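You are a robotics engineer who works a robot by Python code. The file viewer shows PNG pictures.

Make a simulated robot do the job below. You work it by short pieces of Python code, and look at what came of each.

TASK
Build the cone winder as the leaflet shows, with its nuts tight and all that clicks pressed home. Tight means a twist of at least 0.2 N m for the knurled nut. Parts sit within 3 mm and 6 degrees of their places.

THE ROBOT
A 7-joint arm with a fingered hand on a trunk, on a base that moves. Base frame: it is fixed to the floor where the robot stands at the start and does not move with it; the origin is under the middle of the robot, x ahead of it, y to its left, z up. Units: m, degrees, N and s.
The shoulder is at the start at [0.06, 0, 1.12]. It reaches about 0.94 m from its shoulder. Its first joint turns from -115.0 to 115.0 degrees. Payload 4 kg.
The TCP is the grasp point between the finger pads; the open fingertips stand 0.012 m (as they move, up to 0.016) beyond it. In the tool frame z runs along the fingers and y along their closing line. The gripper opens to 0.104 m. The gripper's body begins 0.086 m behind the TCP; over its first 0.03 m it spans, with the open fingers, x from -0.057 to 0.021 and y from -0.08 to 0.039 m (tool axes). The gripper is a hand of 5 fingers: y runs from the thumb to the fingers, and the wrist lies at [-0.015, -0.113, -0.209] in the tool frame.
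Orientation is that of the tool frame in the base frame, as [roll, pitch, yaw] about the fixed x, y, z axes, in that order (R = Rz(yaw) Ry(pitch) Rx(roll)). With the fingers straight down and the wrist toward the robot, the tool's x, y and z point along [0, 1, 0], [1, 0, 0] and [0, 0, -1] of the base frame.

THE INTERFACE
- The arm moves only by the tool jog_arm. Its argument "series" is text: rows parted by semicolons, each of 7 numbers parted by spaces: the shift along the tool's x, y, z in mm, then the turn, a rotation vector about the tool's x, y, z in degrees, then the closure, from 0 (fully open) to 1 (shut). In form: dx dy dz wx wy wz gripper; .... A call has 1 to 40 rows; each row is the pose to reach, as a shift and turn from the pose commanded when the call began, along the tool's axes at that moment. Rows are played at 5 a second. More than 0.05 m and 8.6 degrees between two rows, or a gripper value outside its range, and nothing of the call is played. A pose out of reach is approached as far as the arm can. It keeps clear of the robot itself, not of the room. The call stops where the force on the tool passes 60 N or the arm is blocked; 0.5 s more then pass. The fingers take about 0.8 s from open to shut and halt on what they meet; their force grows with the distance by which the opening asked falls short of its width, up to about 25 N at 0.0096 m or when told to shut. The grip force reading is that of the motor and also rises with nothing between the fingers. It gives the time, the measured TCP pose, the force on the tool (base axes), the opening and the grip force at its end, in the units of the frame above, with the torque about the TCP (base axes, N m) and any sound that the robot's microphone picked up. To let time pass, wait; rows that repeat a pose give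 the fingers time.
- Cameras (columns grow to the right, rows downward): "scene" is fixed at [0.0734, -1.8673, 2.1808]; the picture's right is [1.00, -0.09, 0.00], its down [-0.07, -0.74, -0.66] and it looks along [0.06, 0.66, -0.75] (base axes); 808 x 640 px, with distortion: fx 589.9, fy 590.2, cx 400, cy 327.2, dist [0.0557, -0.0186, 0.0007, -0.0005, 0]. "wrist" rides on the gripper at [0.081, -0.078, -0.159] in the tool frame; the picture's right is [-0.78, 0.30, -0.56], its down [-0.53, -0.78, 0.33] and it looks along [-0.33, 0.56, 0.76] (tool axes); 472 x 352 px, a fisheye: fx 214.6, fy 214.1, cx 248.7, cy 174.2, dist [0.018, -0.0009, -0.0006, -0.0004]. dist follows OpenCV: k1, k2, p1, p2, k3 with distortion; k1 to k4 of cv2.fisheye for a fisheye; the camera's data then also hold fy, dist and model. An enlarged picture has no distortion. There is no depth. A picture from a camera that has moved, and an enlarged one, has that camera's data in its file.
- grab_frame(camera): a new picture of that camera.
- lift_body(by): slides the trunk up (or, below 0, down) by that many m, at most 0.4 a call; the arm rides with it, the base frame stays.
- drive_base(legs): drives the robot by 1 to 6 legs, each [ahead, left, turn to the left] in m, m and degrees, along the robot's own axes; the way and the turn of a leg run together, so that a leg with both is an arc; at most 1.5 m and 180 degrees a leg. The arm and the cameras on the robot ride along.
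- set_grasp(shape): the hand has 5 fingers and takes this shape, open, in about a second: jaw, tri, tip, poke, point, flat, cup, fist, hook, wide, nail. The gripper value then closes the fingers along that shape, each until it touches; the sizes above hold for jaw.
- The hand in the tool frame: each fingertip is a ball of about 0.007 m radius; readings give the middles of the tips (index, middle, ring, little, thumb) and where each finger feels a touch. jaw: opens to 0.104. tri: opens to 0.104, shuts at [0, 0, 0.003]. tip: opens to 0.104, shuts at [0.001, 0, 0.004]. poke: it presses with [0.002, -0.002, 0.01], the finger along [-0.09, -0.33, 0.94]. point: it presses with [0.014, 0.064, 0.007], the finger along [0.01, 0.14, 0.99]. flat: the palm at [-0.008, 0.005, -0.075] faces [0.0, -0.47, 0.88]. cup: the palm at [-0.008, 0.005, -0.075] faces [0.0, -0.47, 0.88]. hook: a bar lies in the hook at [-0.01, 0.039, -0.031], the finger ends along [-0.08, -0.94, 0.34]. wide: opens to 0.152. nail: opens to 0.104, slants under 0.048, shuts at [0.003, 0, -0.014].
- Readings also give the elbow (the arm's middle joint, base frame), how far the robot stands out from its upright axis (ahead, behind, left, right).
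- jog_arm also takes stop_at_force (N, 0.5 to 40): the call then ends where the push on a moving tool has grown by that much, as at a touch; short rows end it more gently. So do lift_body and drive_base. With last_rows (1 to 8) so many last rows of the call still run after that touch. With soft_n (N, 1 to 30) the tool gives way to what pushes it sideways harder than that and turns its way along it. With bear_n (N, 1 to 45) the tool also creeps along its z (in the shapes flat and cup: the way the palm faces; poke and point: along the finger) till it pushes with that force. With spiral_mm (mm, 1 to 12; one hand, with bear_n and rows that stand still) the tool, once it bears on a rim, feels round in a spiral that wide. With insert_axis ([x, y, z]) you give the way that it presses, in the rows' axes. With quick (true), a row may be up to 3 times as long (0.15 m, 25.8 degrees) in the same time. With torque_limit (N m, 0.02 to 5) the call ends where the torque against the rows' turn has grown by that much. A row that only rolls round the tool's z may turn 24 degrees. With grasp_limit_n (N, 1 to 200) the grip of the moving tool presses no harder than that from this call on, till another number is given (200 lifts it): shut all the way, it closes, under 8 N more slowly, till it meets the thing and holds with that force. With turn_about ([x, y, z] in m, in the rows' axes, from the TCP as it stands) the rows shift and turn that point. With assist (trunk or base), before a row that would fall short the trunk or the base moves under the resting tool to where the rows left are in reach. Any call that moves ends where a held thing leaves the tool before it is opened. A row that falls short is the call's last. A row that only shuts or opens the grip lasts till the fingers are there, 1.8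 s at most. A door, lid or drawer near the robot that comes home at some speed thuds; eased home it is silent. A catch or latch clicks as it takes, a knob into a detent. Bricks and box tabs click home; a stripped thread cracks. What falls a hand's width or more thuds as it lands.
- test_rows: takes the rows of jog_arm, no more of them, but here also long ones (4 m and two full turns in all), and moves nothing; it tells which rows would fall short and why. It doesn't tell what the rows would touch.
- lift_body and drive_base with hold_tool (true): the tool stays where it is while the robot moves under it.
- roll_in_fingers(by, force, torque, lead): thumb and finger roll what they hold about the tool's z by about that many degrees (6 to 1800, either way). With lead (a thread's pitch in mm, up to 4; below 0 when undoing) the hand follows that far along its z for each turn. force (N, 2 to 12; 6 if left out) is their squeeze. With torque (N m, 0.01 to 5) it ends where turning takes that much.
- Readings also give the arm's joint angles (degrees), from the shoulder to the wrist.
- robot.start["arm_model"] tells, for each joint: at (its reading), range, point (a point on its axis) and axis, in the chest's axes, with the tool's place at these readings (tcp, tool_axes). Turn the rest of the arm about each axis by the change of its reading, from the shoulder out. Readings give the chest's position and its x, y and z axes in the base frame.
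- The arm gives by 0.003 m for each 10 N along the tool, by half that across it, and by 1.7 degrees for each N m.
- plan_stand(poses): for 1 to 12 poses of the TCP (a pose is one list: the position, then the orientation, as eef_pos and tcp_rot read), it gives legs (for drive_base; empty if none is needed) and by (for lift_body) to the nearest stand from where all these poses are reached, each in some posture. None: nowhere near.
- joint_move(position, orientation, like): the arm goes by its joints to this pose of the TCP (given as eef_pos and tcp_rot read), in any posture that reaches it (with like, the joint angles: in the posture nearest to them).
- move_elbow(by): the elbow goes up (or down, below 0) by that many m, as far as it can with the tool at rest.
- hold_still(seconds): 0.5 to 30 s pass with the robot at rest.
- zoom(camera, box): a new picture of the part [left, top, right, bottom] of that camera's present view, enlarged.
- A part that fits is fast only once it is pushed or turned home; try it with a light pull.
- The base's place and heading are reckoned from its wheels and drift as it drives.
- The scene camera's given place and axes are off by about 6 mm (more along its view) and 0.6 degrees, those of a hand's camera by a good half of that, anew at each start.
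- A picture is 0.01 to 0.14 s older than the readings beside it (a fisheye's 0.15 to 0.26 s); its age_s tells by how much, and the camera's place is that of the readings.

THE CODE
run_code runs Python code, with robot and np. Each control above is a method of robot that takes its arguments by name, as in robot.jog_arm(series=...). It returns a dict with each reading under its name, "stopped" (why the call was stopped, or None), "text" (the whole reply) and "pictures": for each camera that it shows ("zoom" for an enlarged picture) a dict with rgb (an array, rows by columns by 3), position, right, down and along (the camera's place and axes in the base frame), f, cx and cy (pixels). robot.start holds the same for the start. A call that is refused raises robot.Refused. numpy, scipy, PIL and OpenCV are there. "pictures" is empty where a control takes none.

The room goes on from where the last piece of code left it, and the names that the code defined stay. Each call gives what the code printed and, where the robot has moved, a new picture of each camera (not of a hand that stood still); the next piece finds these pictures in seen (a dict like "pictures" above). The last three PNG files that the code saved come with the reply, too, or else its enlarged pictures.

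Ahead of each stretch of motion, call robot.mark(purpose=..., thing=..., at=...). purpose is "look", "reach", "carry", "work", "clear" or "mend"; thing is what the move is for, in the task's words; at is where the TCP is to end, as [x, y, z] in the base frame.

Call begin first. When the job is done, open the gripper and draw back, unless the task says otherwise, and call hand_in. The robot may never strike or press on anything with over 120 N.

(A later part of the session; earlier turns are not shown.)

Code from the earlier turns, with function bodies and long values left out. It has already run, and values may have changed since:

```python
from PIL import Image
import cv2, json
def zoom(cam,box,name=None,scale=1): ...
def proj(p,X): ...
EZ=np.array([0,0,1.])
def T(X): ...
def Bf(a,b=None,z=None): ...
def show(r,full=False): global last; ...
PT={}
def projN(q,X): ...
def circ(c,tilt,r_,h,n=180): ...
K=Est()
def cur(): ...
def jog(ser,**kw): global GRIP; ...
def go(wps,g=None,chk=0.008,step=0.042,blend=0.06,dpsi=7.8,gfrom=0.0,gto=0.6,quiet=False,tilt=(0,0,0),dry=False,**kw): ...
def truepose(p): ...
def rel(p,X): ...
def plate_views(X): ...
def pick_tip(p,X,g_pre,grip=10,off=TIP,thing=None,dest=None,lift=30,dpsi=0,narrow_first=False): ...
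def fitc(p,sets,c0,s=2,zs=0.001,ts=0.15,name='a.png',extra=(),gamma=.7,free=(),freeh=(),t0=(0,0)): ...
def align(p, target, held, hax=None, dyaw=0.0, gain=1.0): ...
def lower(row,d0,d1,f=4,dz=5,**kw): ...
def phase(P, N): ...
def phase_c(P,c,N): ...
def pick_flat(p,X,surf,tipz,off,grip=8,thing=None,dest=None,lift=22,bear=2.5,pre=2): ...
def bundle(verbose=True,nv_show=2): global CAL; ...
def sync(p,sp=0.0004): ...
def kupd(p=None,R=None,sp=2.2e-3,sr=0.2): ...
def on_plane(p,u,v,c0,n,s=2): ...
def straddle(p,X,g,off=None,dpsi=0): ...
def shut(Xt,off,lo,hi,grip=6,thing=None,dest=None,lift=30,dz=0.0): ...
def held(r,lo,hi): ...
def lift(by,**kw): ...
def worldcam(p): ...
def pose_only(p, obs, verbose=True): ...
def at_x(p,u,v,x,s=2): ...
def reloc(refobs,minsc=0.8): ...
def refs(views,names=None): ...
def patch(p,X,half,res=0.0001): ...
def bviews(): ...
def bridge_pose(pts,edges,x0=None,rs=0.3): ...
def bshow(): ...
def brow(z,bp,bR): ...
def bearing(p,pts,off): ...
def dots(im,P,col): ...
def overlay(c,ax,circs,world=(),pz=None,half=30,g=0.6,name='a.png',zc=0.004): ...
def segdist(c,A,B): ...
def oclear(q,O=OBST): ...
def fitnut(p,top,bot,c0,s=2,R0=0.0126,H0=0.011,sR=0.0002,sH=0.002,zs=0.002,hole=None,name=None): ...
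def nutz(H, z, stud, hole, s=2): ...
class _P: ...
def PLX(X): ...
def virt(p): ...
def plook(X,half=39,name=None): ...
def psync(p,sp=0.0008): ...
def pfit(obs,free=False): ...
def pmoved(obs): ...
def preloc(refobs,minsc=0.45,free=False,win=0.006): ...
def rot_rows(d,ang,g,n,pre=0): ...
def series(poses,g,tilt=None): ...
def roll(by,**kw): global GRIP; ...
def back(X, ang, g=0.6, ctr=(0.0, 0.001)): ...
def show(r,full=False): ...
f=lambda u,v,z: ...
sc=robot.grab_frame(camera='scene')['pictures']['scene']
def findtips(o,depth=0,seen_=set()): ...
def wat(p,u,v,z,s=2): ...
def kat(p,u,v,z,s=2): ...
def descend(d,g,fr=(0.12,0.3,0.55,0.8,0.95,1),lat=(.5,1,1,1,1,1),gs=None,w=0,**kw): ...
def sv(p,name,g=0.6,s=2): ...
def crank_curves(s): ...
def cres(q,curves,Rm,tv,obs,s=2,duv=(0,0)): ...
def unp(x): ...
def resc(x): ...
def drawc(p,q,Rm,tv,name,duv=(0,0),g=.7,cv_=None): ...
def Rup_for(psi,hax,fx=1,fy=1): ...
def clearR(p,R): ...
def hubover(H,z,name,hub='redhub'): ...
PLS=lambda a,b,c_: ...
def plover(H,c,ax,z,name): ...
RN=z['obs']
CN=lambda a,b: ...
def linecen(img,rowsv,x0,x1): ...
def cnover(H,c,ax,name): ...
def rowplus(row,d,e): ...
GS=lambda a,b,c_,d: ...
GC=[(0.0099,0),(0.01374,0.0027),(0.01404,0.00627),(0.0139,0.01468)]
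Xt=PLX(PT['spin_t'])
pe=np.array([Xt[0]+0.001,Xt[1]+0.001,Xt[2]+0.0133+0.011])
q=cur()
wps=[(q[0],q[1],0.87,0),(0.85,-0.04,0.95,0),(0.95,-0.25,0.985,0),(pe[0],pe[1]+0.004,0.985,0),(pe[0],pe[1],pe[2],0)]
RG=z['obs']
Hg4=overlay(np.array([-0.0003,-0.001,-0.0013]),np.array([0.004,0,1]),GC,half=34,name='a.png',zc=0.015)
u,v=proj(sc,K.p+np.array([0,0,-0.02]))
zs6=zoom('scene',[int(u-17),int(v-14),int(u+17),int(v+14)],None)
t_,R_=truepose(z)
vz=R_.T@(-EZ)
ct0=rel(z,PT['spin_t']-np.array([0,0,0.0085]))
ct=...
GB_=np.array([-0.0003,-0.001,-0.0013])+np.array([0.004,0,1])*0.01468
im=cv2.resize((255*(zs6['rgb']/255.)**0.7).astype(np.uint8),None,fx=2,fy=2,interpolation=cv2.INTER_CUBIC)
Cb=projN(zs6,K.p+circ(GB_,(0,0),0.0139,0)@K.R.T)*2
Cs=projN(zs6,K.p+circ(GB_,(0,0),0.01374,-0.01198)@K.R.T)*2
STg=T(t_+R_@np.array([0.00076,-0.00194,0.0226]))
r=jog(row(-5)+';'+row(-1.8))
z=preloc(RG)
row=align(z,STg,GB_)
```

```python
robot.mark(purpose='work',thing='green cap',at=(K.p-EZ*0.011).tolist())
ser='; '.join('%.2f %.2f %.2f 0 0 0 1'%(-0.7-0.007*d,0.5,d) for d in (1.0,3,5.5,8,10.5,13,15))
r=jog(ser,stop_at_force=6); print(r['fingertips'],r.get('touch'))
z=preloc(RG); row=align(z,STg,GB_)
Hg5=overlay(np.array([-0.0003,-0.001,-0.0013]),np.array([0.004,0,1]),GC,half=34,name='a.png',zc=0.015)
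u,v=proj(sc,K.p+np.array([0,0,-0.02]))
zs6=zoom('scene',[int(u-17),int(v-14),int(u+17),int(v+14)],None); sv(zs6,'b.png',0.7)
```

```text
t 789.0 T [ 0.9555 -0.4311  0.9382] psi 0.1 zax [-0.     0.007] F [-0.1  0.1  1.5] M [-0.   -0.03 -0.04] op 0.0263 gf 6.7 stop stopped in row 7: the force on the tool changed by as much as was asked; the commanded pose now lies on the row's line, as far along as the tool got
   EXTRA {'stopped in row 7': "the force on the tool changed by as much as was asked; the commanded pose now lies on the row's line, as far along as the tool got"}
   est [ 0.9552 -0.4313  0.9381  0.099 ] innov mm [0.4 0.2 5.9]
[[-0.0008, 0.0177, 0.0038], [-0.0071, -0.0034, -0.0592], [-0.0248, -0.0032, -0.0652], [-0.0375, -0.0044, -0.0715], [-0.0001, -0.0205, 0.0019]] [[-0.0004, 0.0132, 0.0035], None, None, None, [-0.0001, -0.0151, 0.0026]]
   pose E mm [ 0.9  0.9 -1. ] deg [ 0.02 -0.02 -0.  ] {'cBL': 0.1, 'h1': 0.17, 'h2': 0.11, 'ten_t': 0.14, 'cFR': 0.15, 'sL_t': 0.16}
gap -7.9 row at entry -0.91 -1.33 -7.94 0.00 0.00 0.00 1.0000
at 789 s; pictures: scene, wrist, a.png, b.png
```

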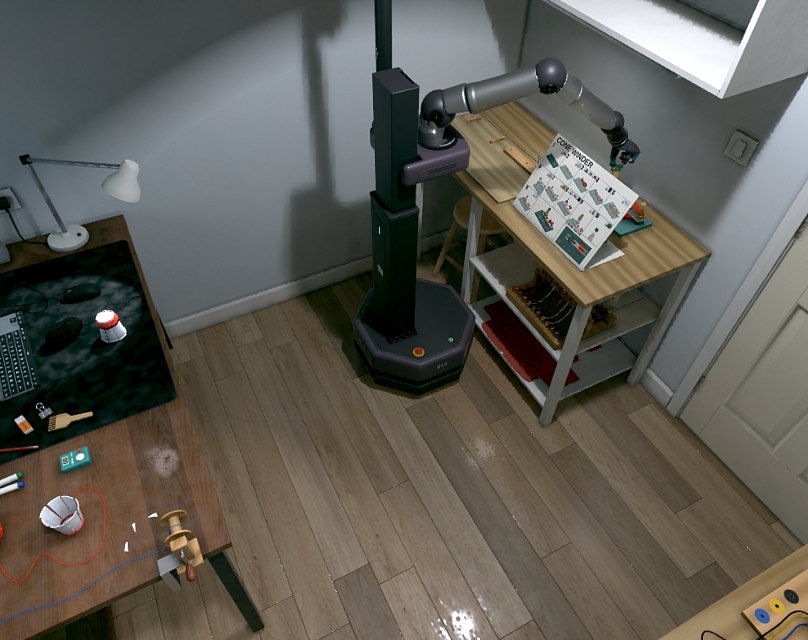

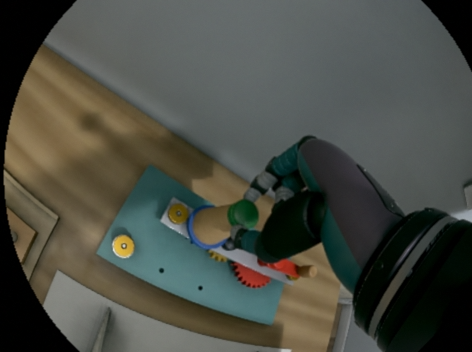

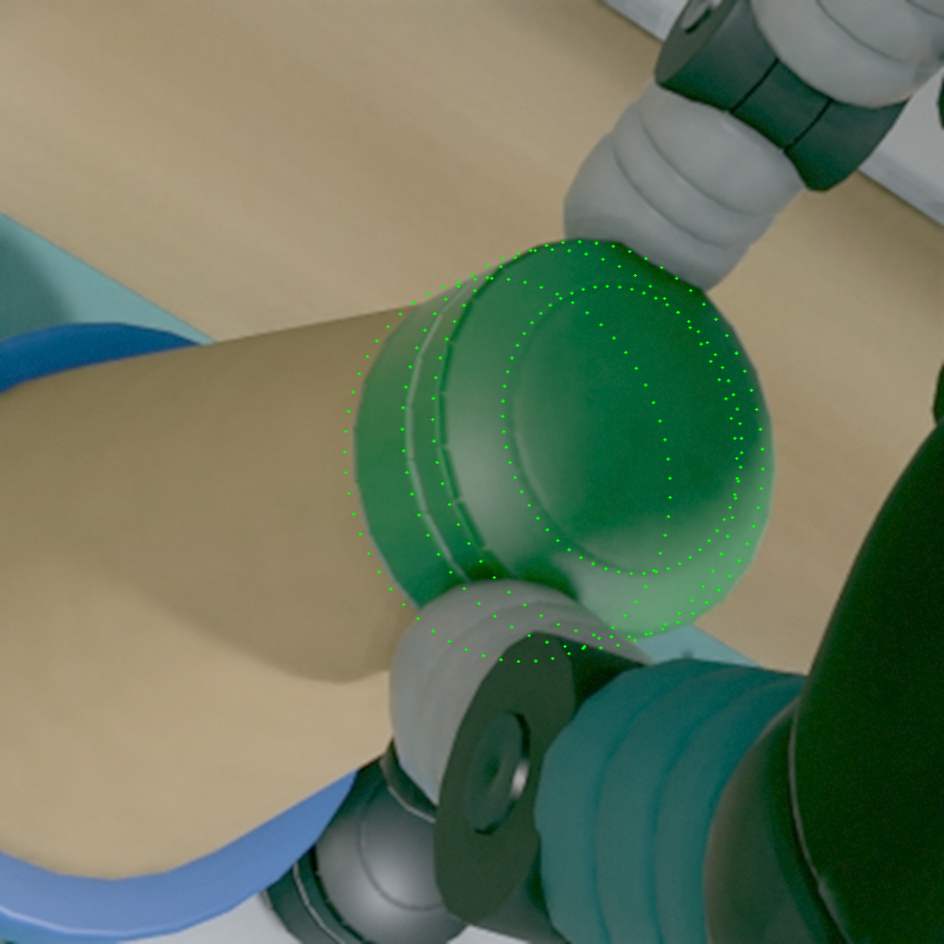

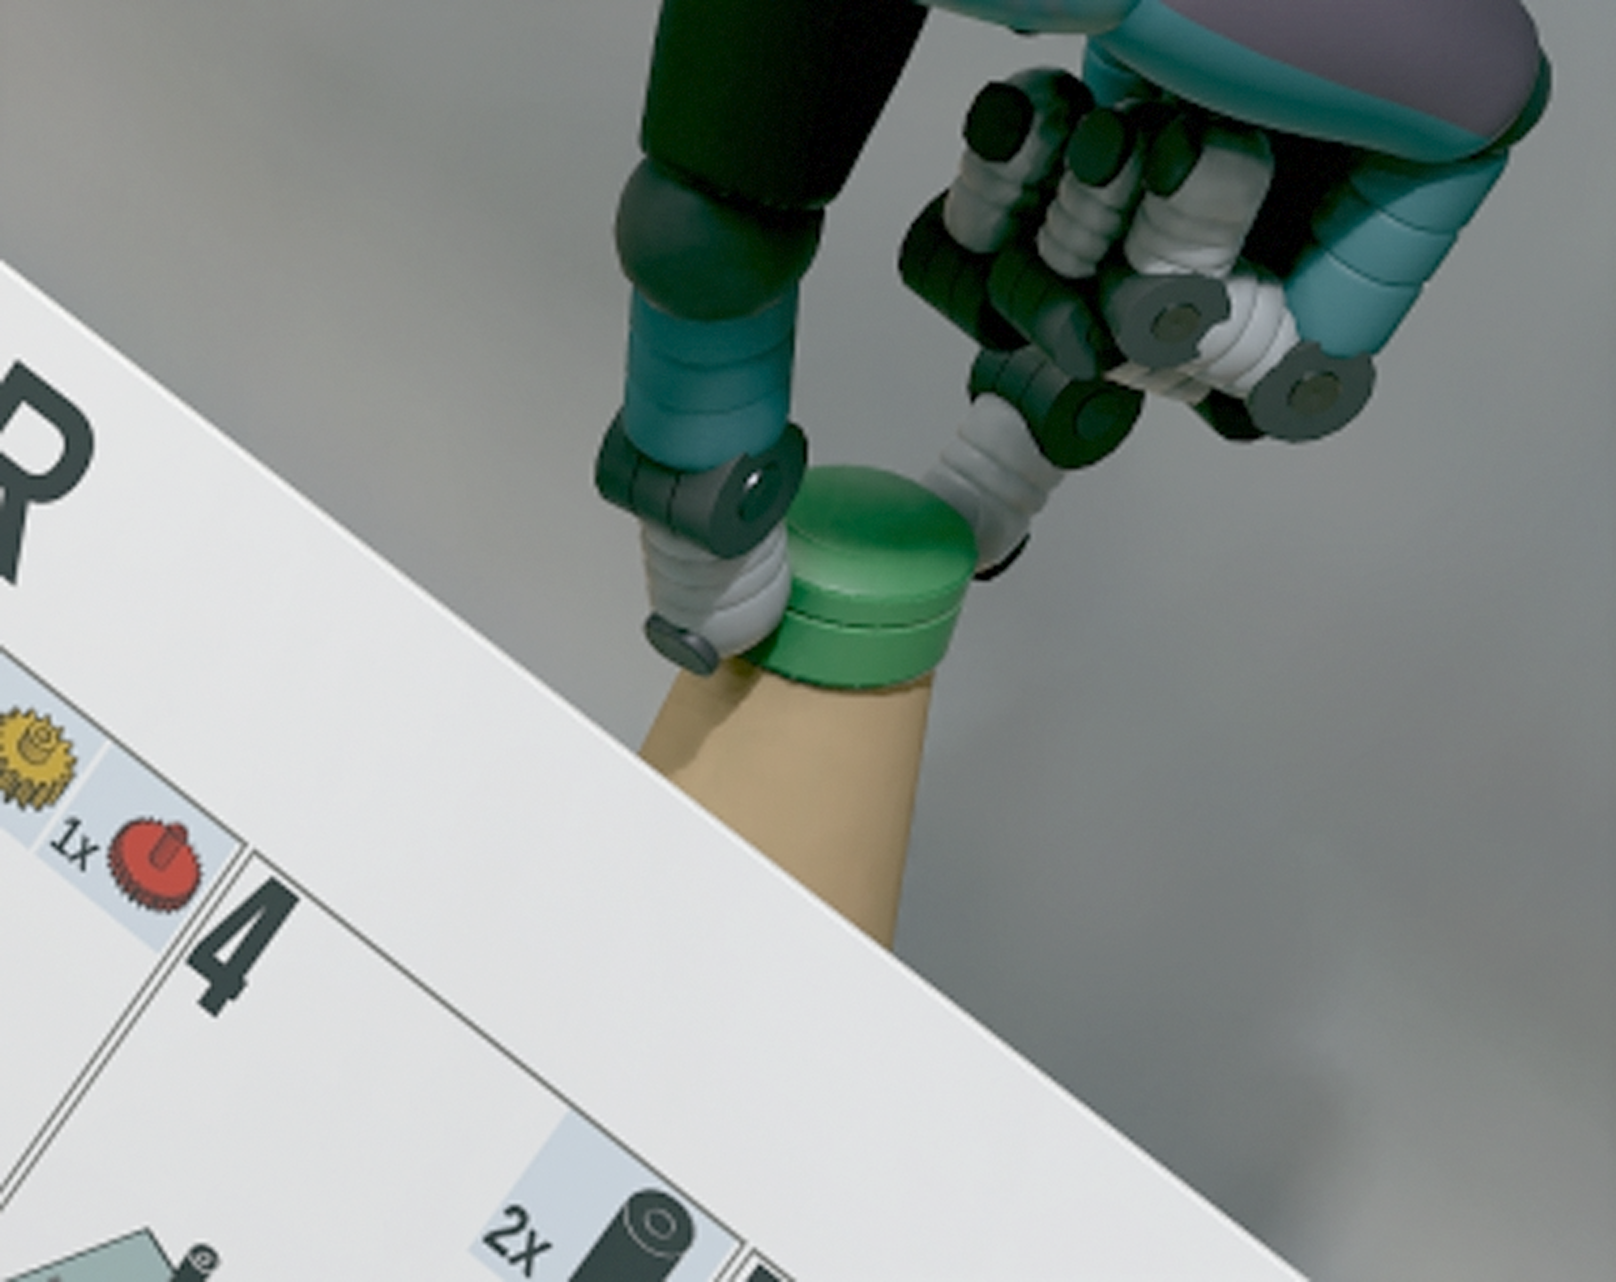

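```python
r=jog('; '.join('-0.4 -0.4 %.2f 0 0 0 1'%d for d in (1.5,3,4.5,6,7.5)),stop_at_force=10,grasp_limit_n=10); print(r['fingertips'],r.get('touch'))
z=preloc(RG); row=align(z,STg,GB_)
Hg5=overlay(np.array([-0.0003,-0.001,-0.0013]),np.array([0.004,0,1]),GC,half=34,name='a.png',zc=0.015)
u,v=proj(sc,K.p+np.array([0,0,-0.02]))
zs7=zoom('scene',[int(u-17),int(v-14),int(u+17),int(v+14)],None); sv(zs7,'b.png',0.7)
```

```text
t 790.6 T [ 0.9546 -0.4309  0.931 ] psi 0.1 zax [-0.     0.007] F [-0.5 -0.   2.5] M [ 0.03 -0.02  0.  ] op 0.025 gf 9.9 stop None
   est [ 0.9564 -0.4314  0.9292  0.0985] innov mm [-2.   0.5  2.1]
[[0.0007, 0.0151, 0.003], [-0.0071, -0.0034, -0.0592], [-0.0253, -0.0044, -0.0663], [-0.0375, -0.0044, -0.0715], [0.0003, -0.0169, 0.0015]] [[0.0002, 0.013, 0.0026], None, None, None, [0.0003, -0.0128, 0.0016]]
   pose E mm [-1.   1.9 -0.8] deg [-0.01  0.01  0.01] {'cBL': 0.09, 'h1': 0.18, 'h2': 0.22, 'ten_t': 0.23, 'cFR': 0.12, 'sL_t': 0.12}
gap -14.5 row at entry -1.65 1.02 -14.47 0.00 0.00 0.00 1.0000
at 791 s; pictures: scene, wrist, a.png, b.png
```

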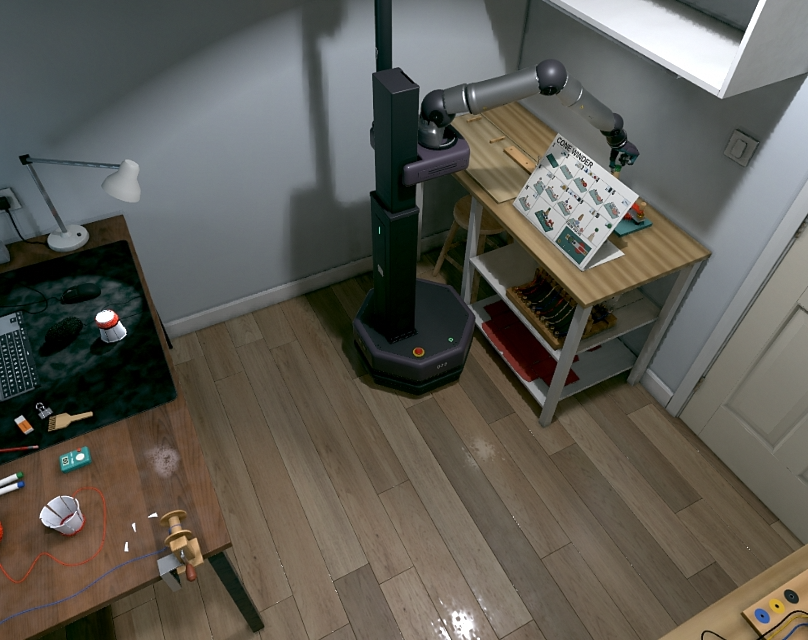

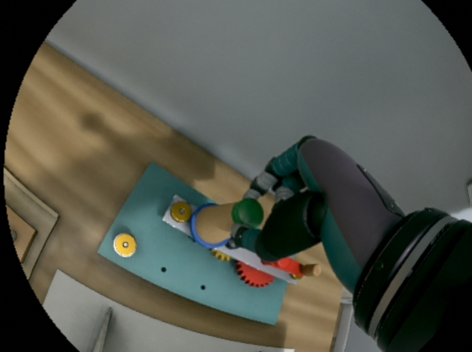

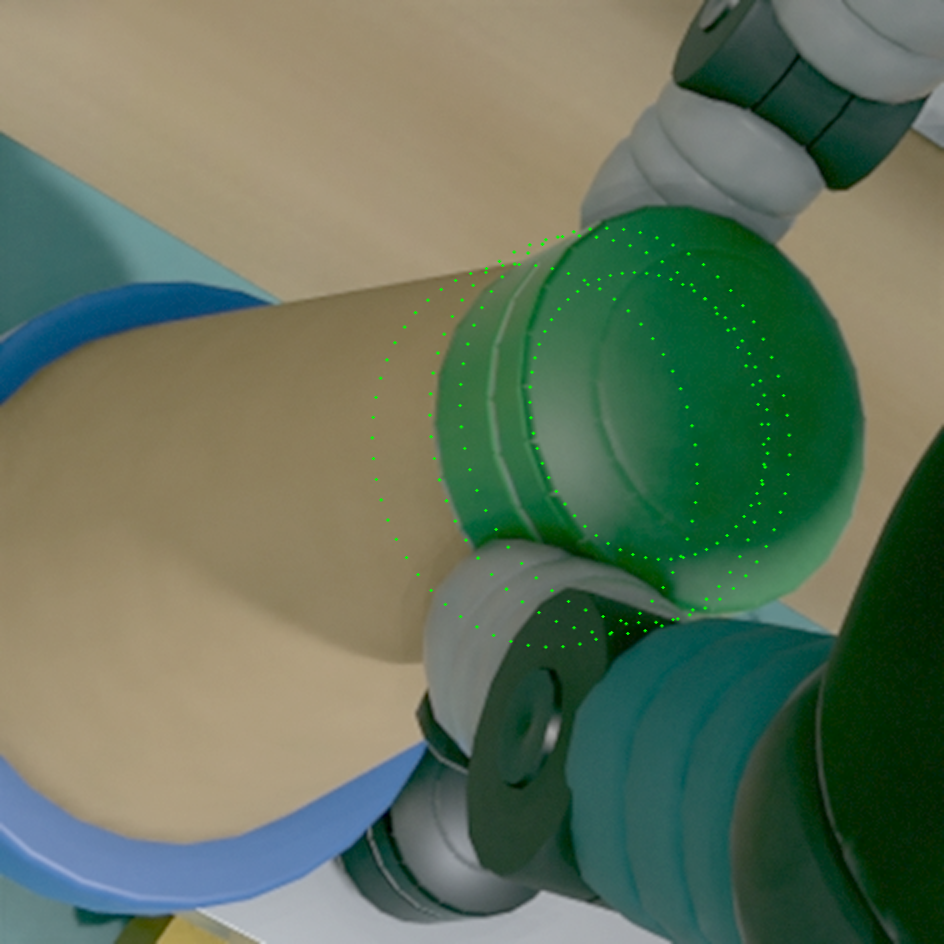

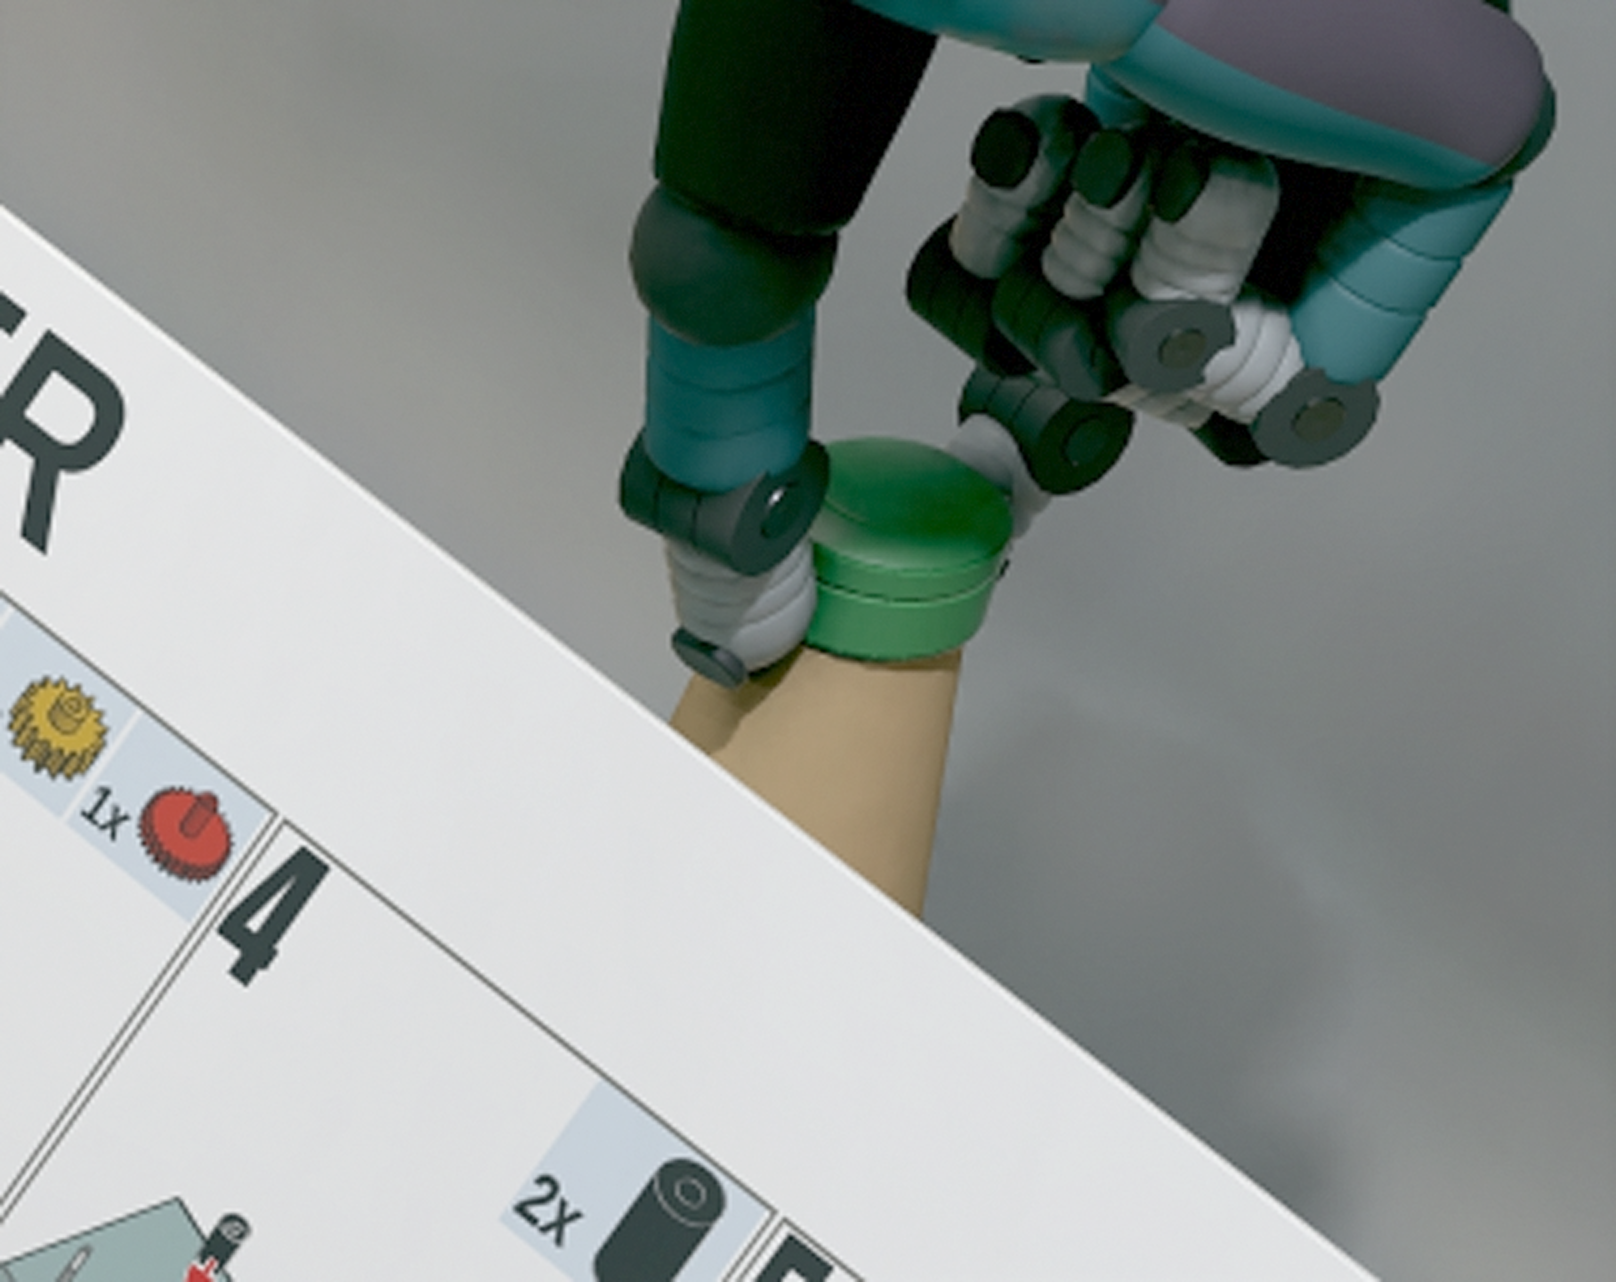

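```python
print(last['text'][-600:])
robot.mark(purpose='work',thing='green cap',at=(K.p+EZ*0.019).tolist())
r=jog('0 0 0 0 0 0 0.6; 0 0 -2 0 0 0 0.58; -1 0.3 -14 0 0 0 0.58; -2 0.5 -25 0 0 0 0.6; -2 0.5 -27 0 0 0 0.85; -2 0.5 -27 0 0 0 1',grasp_limit_n=6); print(r['fingertips'],r.get('touch'))
z=preloc(RG)
t_,R_=truepose(z); vz=R_.T@(-EZ); cg=rel(z,np.array([STg[0],STg[1],0.9385])); print(cg*1000)
Hg6=overlay(cg,vz,GC,half=34,name='a.png',zc=0.0)
u,v=proj(sc,K.p+np.array([0,0,-0.025]))
zs8=zoom('scene',[int(u-17),int(v-14),int(u+17),int(v+14)],None); sv(zs8,'b.png',0.7)
```

```text
003], [-0.0071, -0.0034, -0.0592], [-0.0253, -0.0044, -0.0663], [-0.0375, -0.0044, -0.0715], [0.0003, -0.0169, 0.0015]]
touch: [[0.0002, 0.013, 0.0026], -, -, -, [0.0003, -0.0128, 0.0016]]
joint angles: [37.5, 67.7, 27.1, 65.7, -17.2, 17.1, -18.7]
elbow: [0.6735, -0.1826, 1.35]
joints allow a turn about the tool's z of: [110.0, -60.0]
trunk travel left (down, up): [-0.797, 0.193]
robot x, y, heading: [0.3073, -0.1136, 21.4]
stands out: [0.756, 0.276, 0.276, 0.279]
chest position: [0.3083, -0.1144, 1.2165]
chest axes: [[0.9304, 0.3665, -0.0018], [-0.3665, 0.9304, 0.0004], [0.0018, 0.0003, 1.0]]
t 794.4 T [ 0.9539 -0.4342  0.9567] psi -0.1 zax [0.    0.007] F [0.3 0.6 0.2] M [-0.02 -0.01  0.02] op 0.0001 gf 5.6 stop None
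   EXTRA {'heard': 'snap'}
   est [ 0.955  -0.4327  0.9569  0.0746] innov mm [-1.2 -1.8 -0.2]
[[0.0019, 0.0047, 0.0037], [-0.0081, -0.0037, -0.0509], [-0.0252, -0.0071, -0.0588], [-0.0353, -0.0075, -0.0652], [0.0003, -0.0061, 0.0027]] None
   pose E mm [-0.   0.6 -0.5] deg [-0.02  0.01  0.  ] {'cBL': 0.05, 'h1': 0.1, 'h2': 0.14, 'ten_t': 0.15, 'cFR': 0.05, 'sL_t': 0.16}
[ 0.5169  0.1578 16.9757]
at 794 s; pictures: scene, wrist, a.png, b.png
```

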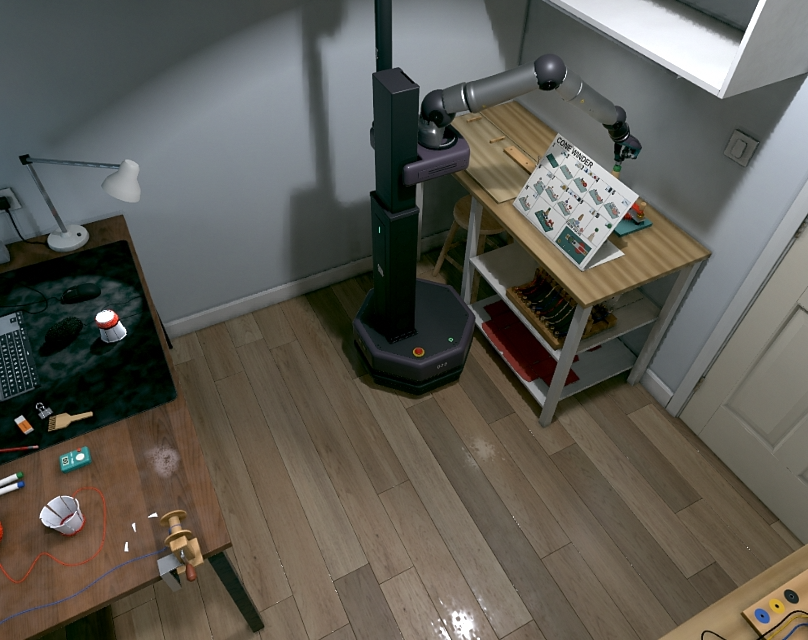

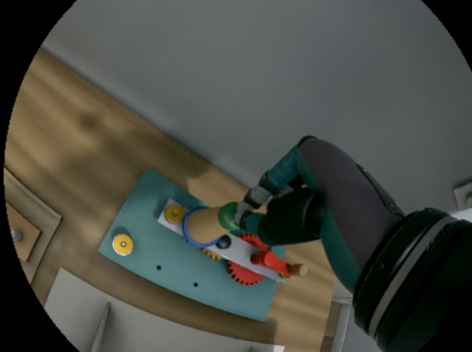

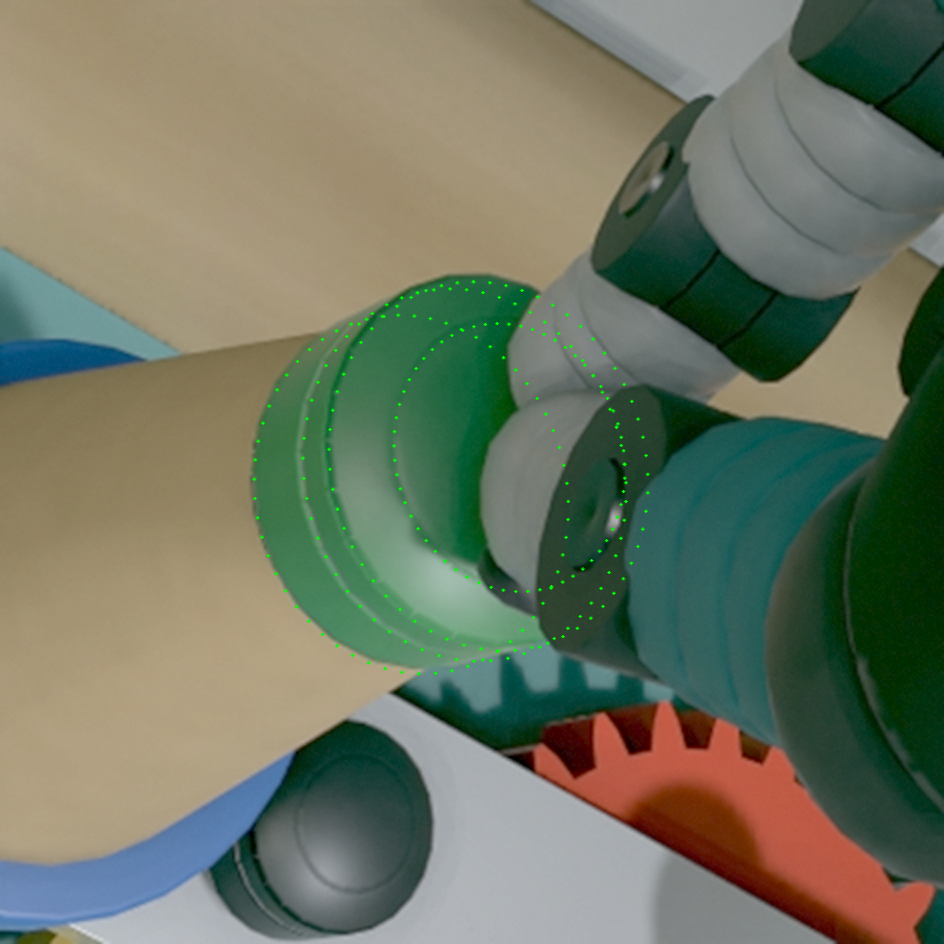

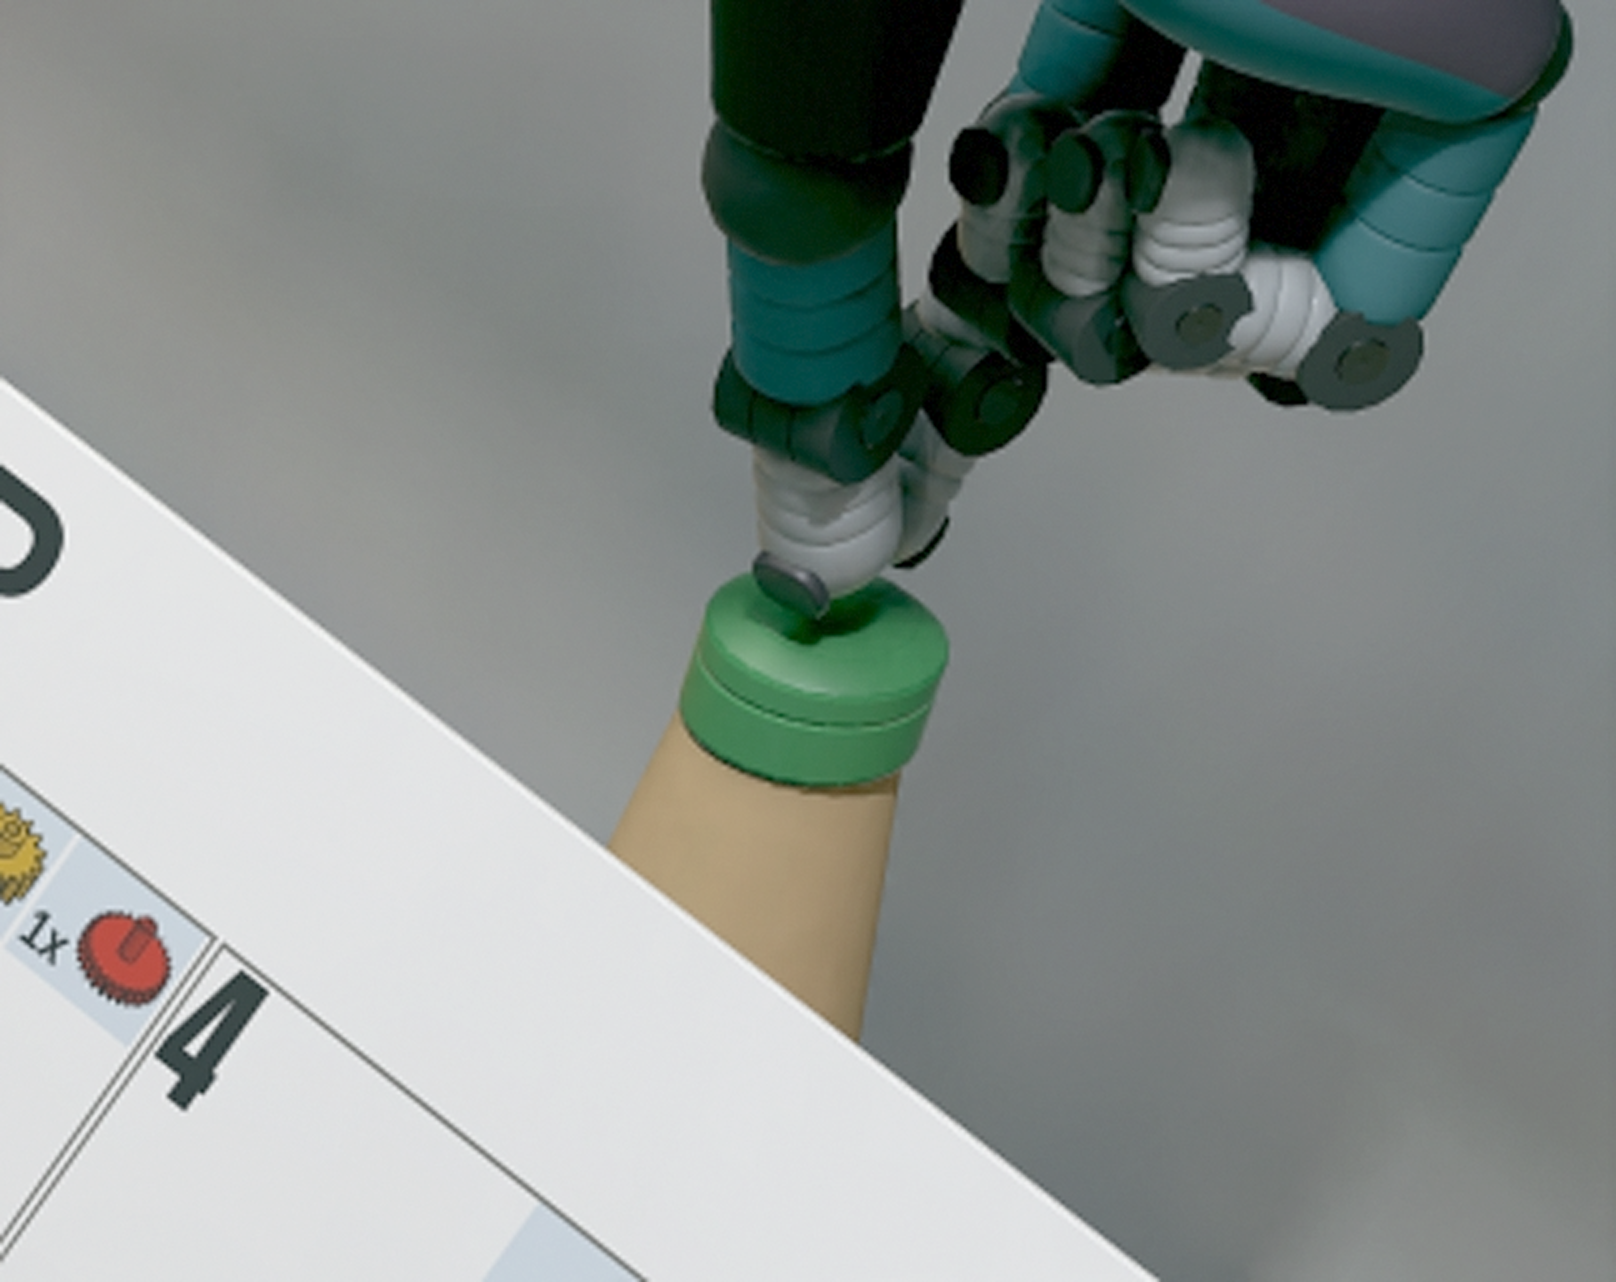

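```python
r=jog('; '.join('0 0 %.2f 0 0 0 1'%d for d in (2.5,5,7,9,10.5,12,13.5,15)),stop_at_force=12); print(r['fingertips'],r.get('touch'))
z=preloc(RG)
t_,R_=truepose(z); vz=R_.T@(-EZ); cg=rel(z,np.array([STg[0],STg[1],0.9385])); print(cg*1000)
Hg6=overlay(cg,vz,GC,half=34,name='a.png',zc=0.0)
u,v=proj(sc,K.p+np.array([0,0,-0.025]))
zs9=zoom('scene',[int(u-17),int(v-14),int(u+17),int(v+14)],None); sv(zs9,'b.png',0.7)
```

```text
t 796.6 T [ 0.955  -0.4338  0.9527] psi -0.1 zax [0.005 0.007] F [-0.4  0.7  2.6] M [-0.03  0.   -0.01] op 0.0001 gf 5.1 stop stopped in row 8: the force on the tool changed by as much as was asked; the commanded pose now lies on the row's line, as far along as the tool got
   EXTRA {'stopped in row 8': "the force on the tool changed by as much as was asked; the commanded pose now lies on the row's line, as far along as the tool got"}
   est [ 0.9546 -0.4329  0.9526 -0.0504] innov mm [ 0.4 -1.1 12.2]
[[0.0019, 0.0047, 0.0037], [-0.0084, -0.0032, -0.0568], [-0.0244, -0.0048, -0.0629], [-0.037, -0.0058, -0.0694], [0.0003, -0.0061, 0.0027]] None
   pose E mm [ 2.1  1.3 -0.4] deg [-0.01 -0.01  0.06] {'cBL': 0.03, 'h1': 0.12, 'h2': 0.08, 'ten_t': 0.17, 'cFR': 0.04, 'sL_t': 0.16}
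[ 0.5731 -2.5228 12.8878]
at 797 s; pictures: scene, wrist, a.png, b.png
```

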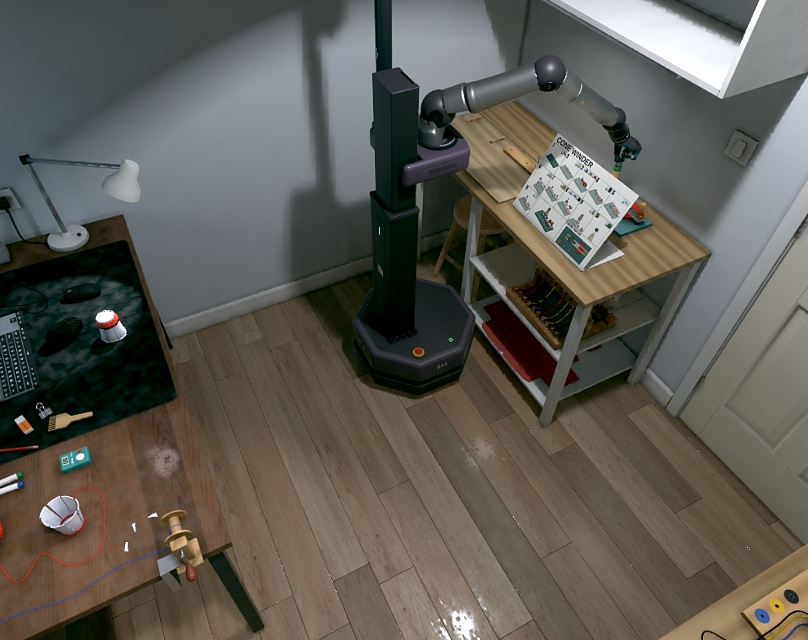

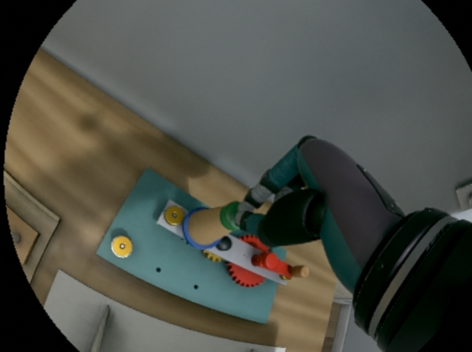

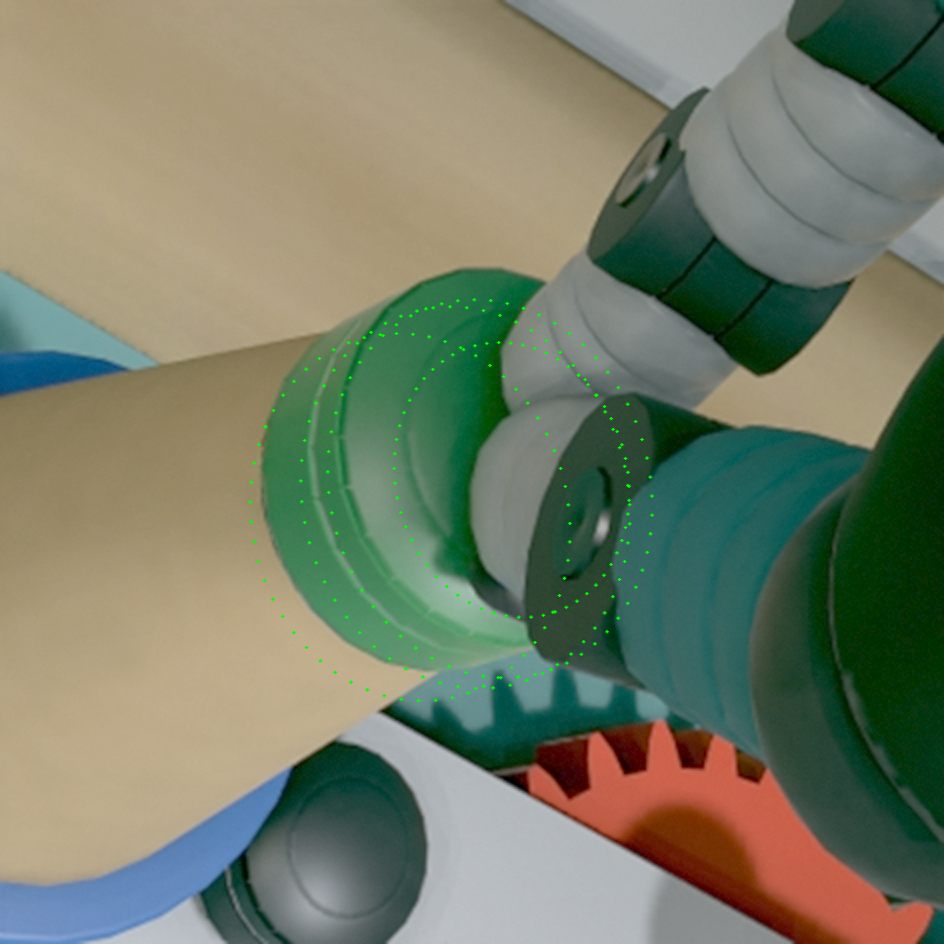

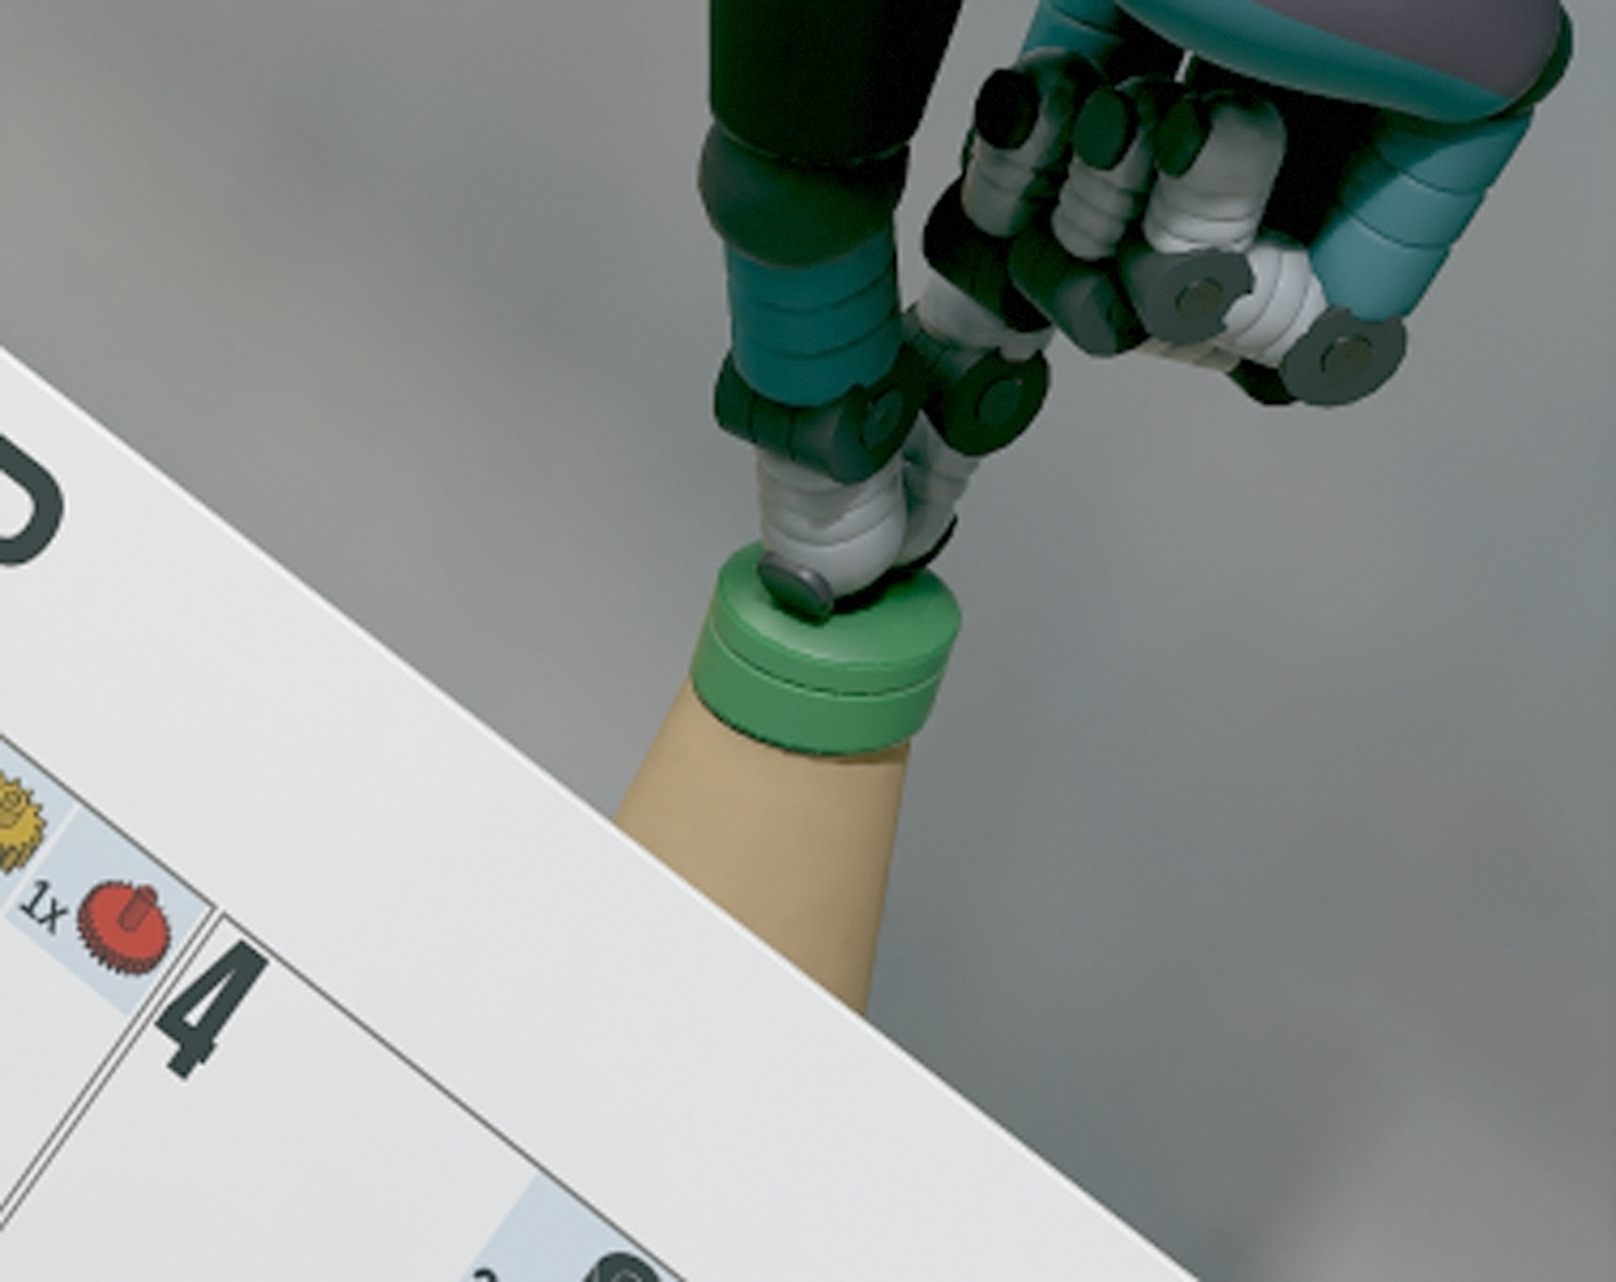

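```python
robot.mark(purpose='work',thing='green cap',at=(K.p-EZ*0.013).tolist())
r=jog('0 -0.5 -3 0 0 0 1; 0 -0.5 -3 0 0 0 0.58; 0 -0.5 6 0 0 0 0.58; 0 -0.5 14 0 0 0 0.58; 0 -0.5 14 0 0 0 1; 0 -0.5 14 0 0 0 1',grasp_limit_n=6); print(r['fingertips'],r.get('touch'))
u,v=proj(sc,K.p+np.array([0,0,-0.02])); box=[int(u-17),int(v-14),int(u+17),int(v+14)]
za=zoom('scene',box,None)
if held(r,0.022,0.034):
    r=jog('; '.join('0 0 %.2f 0 0 0 1'%-d for d in (1,2,3,4,5,6,7)),stop_at_force=3); print(r['fingertips'],r.get('touch'))
zb=zoom('scene',box,None)
Image.fromarray(cv2.resize(np.hstack([za['rgb'][150:500,250:600],zb['rgb'][150:500,250:600]]),None,fx=2,fy=2,interpolation=cv2.INTER_CUBIC)).save('a.png')
```

```text
t 800.1 T [ 0.9522 -0.4358  0.9377] psi 0.0 zax [-0.007  0.007] F [ 0.3  0.1 -0.1] M [ 0.02 -0.01  0.  ] op 0.0259 gf 5.8 stop None
   est [ 0.9524 -0.4357  0.9377  0.0204] innov mm [-4.5 -3.1  0.3]
[[0.0002, 0.0175, 0.0036], [-0.0081, -0.0039, -0.0516], [-0.0243, -0.0077, -0.0606], [-0.0357, -0.0078, -0.0663], [0.0004, -0.0209, 0.0032]] [[0.0007, 0.0134, 0.0023], None, None, None, [0.0012, -0.0157, 0.0018]]
t 802.1 T [ 0.9552 -0.4338  0.9412] psi 0.0 zax [-0.005  0.005] F [ 0.7  0.1 -2.3] M [-0.02  0.01 -0.02] op 0.0257 gf 6.0 stop stopped in row 7: the force on the tool changed by as much as was asked; the commanded pose now lies on the row's line, as far along as the tool got
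   EXTRA {'stopped in row 7': "the force on the tool changed by as much as was asked; the commanded pose now lies on the row's line, as far along as the tool got"}
   est [ 0.9538 -0.4347  0.9412  0.0071] innov mm [ 2.8  2.  -3.5]
[[-0.0005, 0.0178, 0.004], [-0.0083, -0.0019, -0.0584], [-0.0253, -0.0048, -0.0651], [-0.0372, -0.006, -0.0703], [-0.0001, -0.0204, 0.0014]] [[-0.0001, 0.0132, 0.003], None, None, None, [0.0012, -0.0151, 0.0018]]
at 802 s; pictures: scene, wrist, a.png
```

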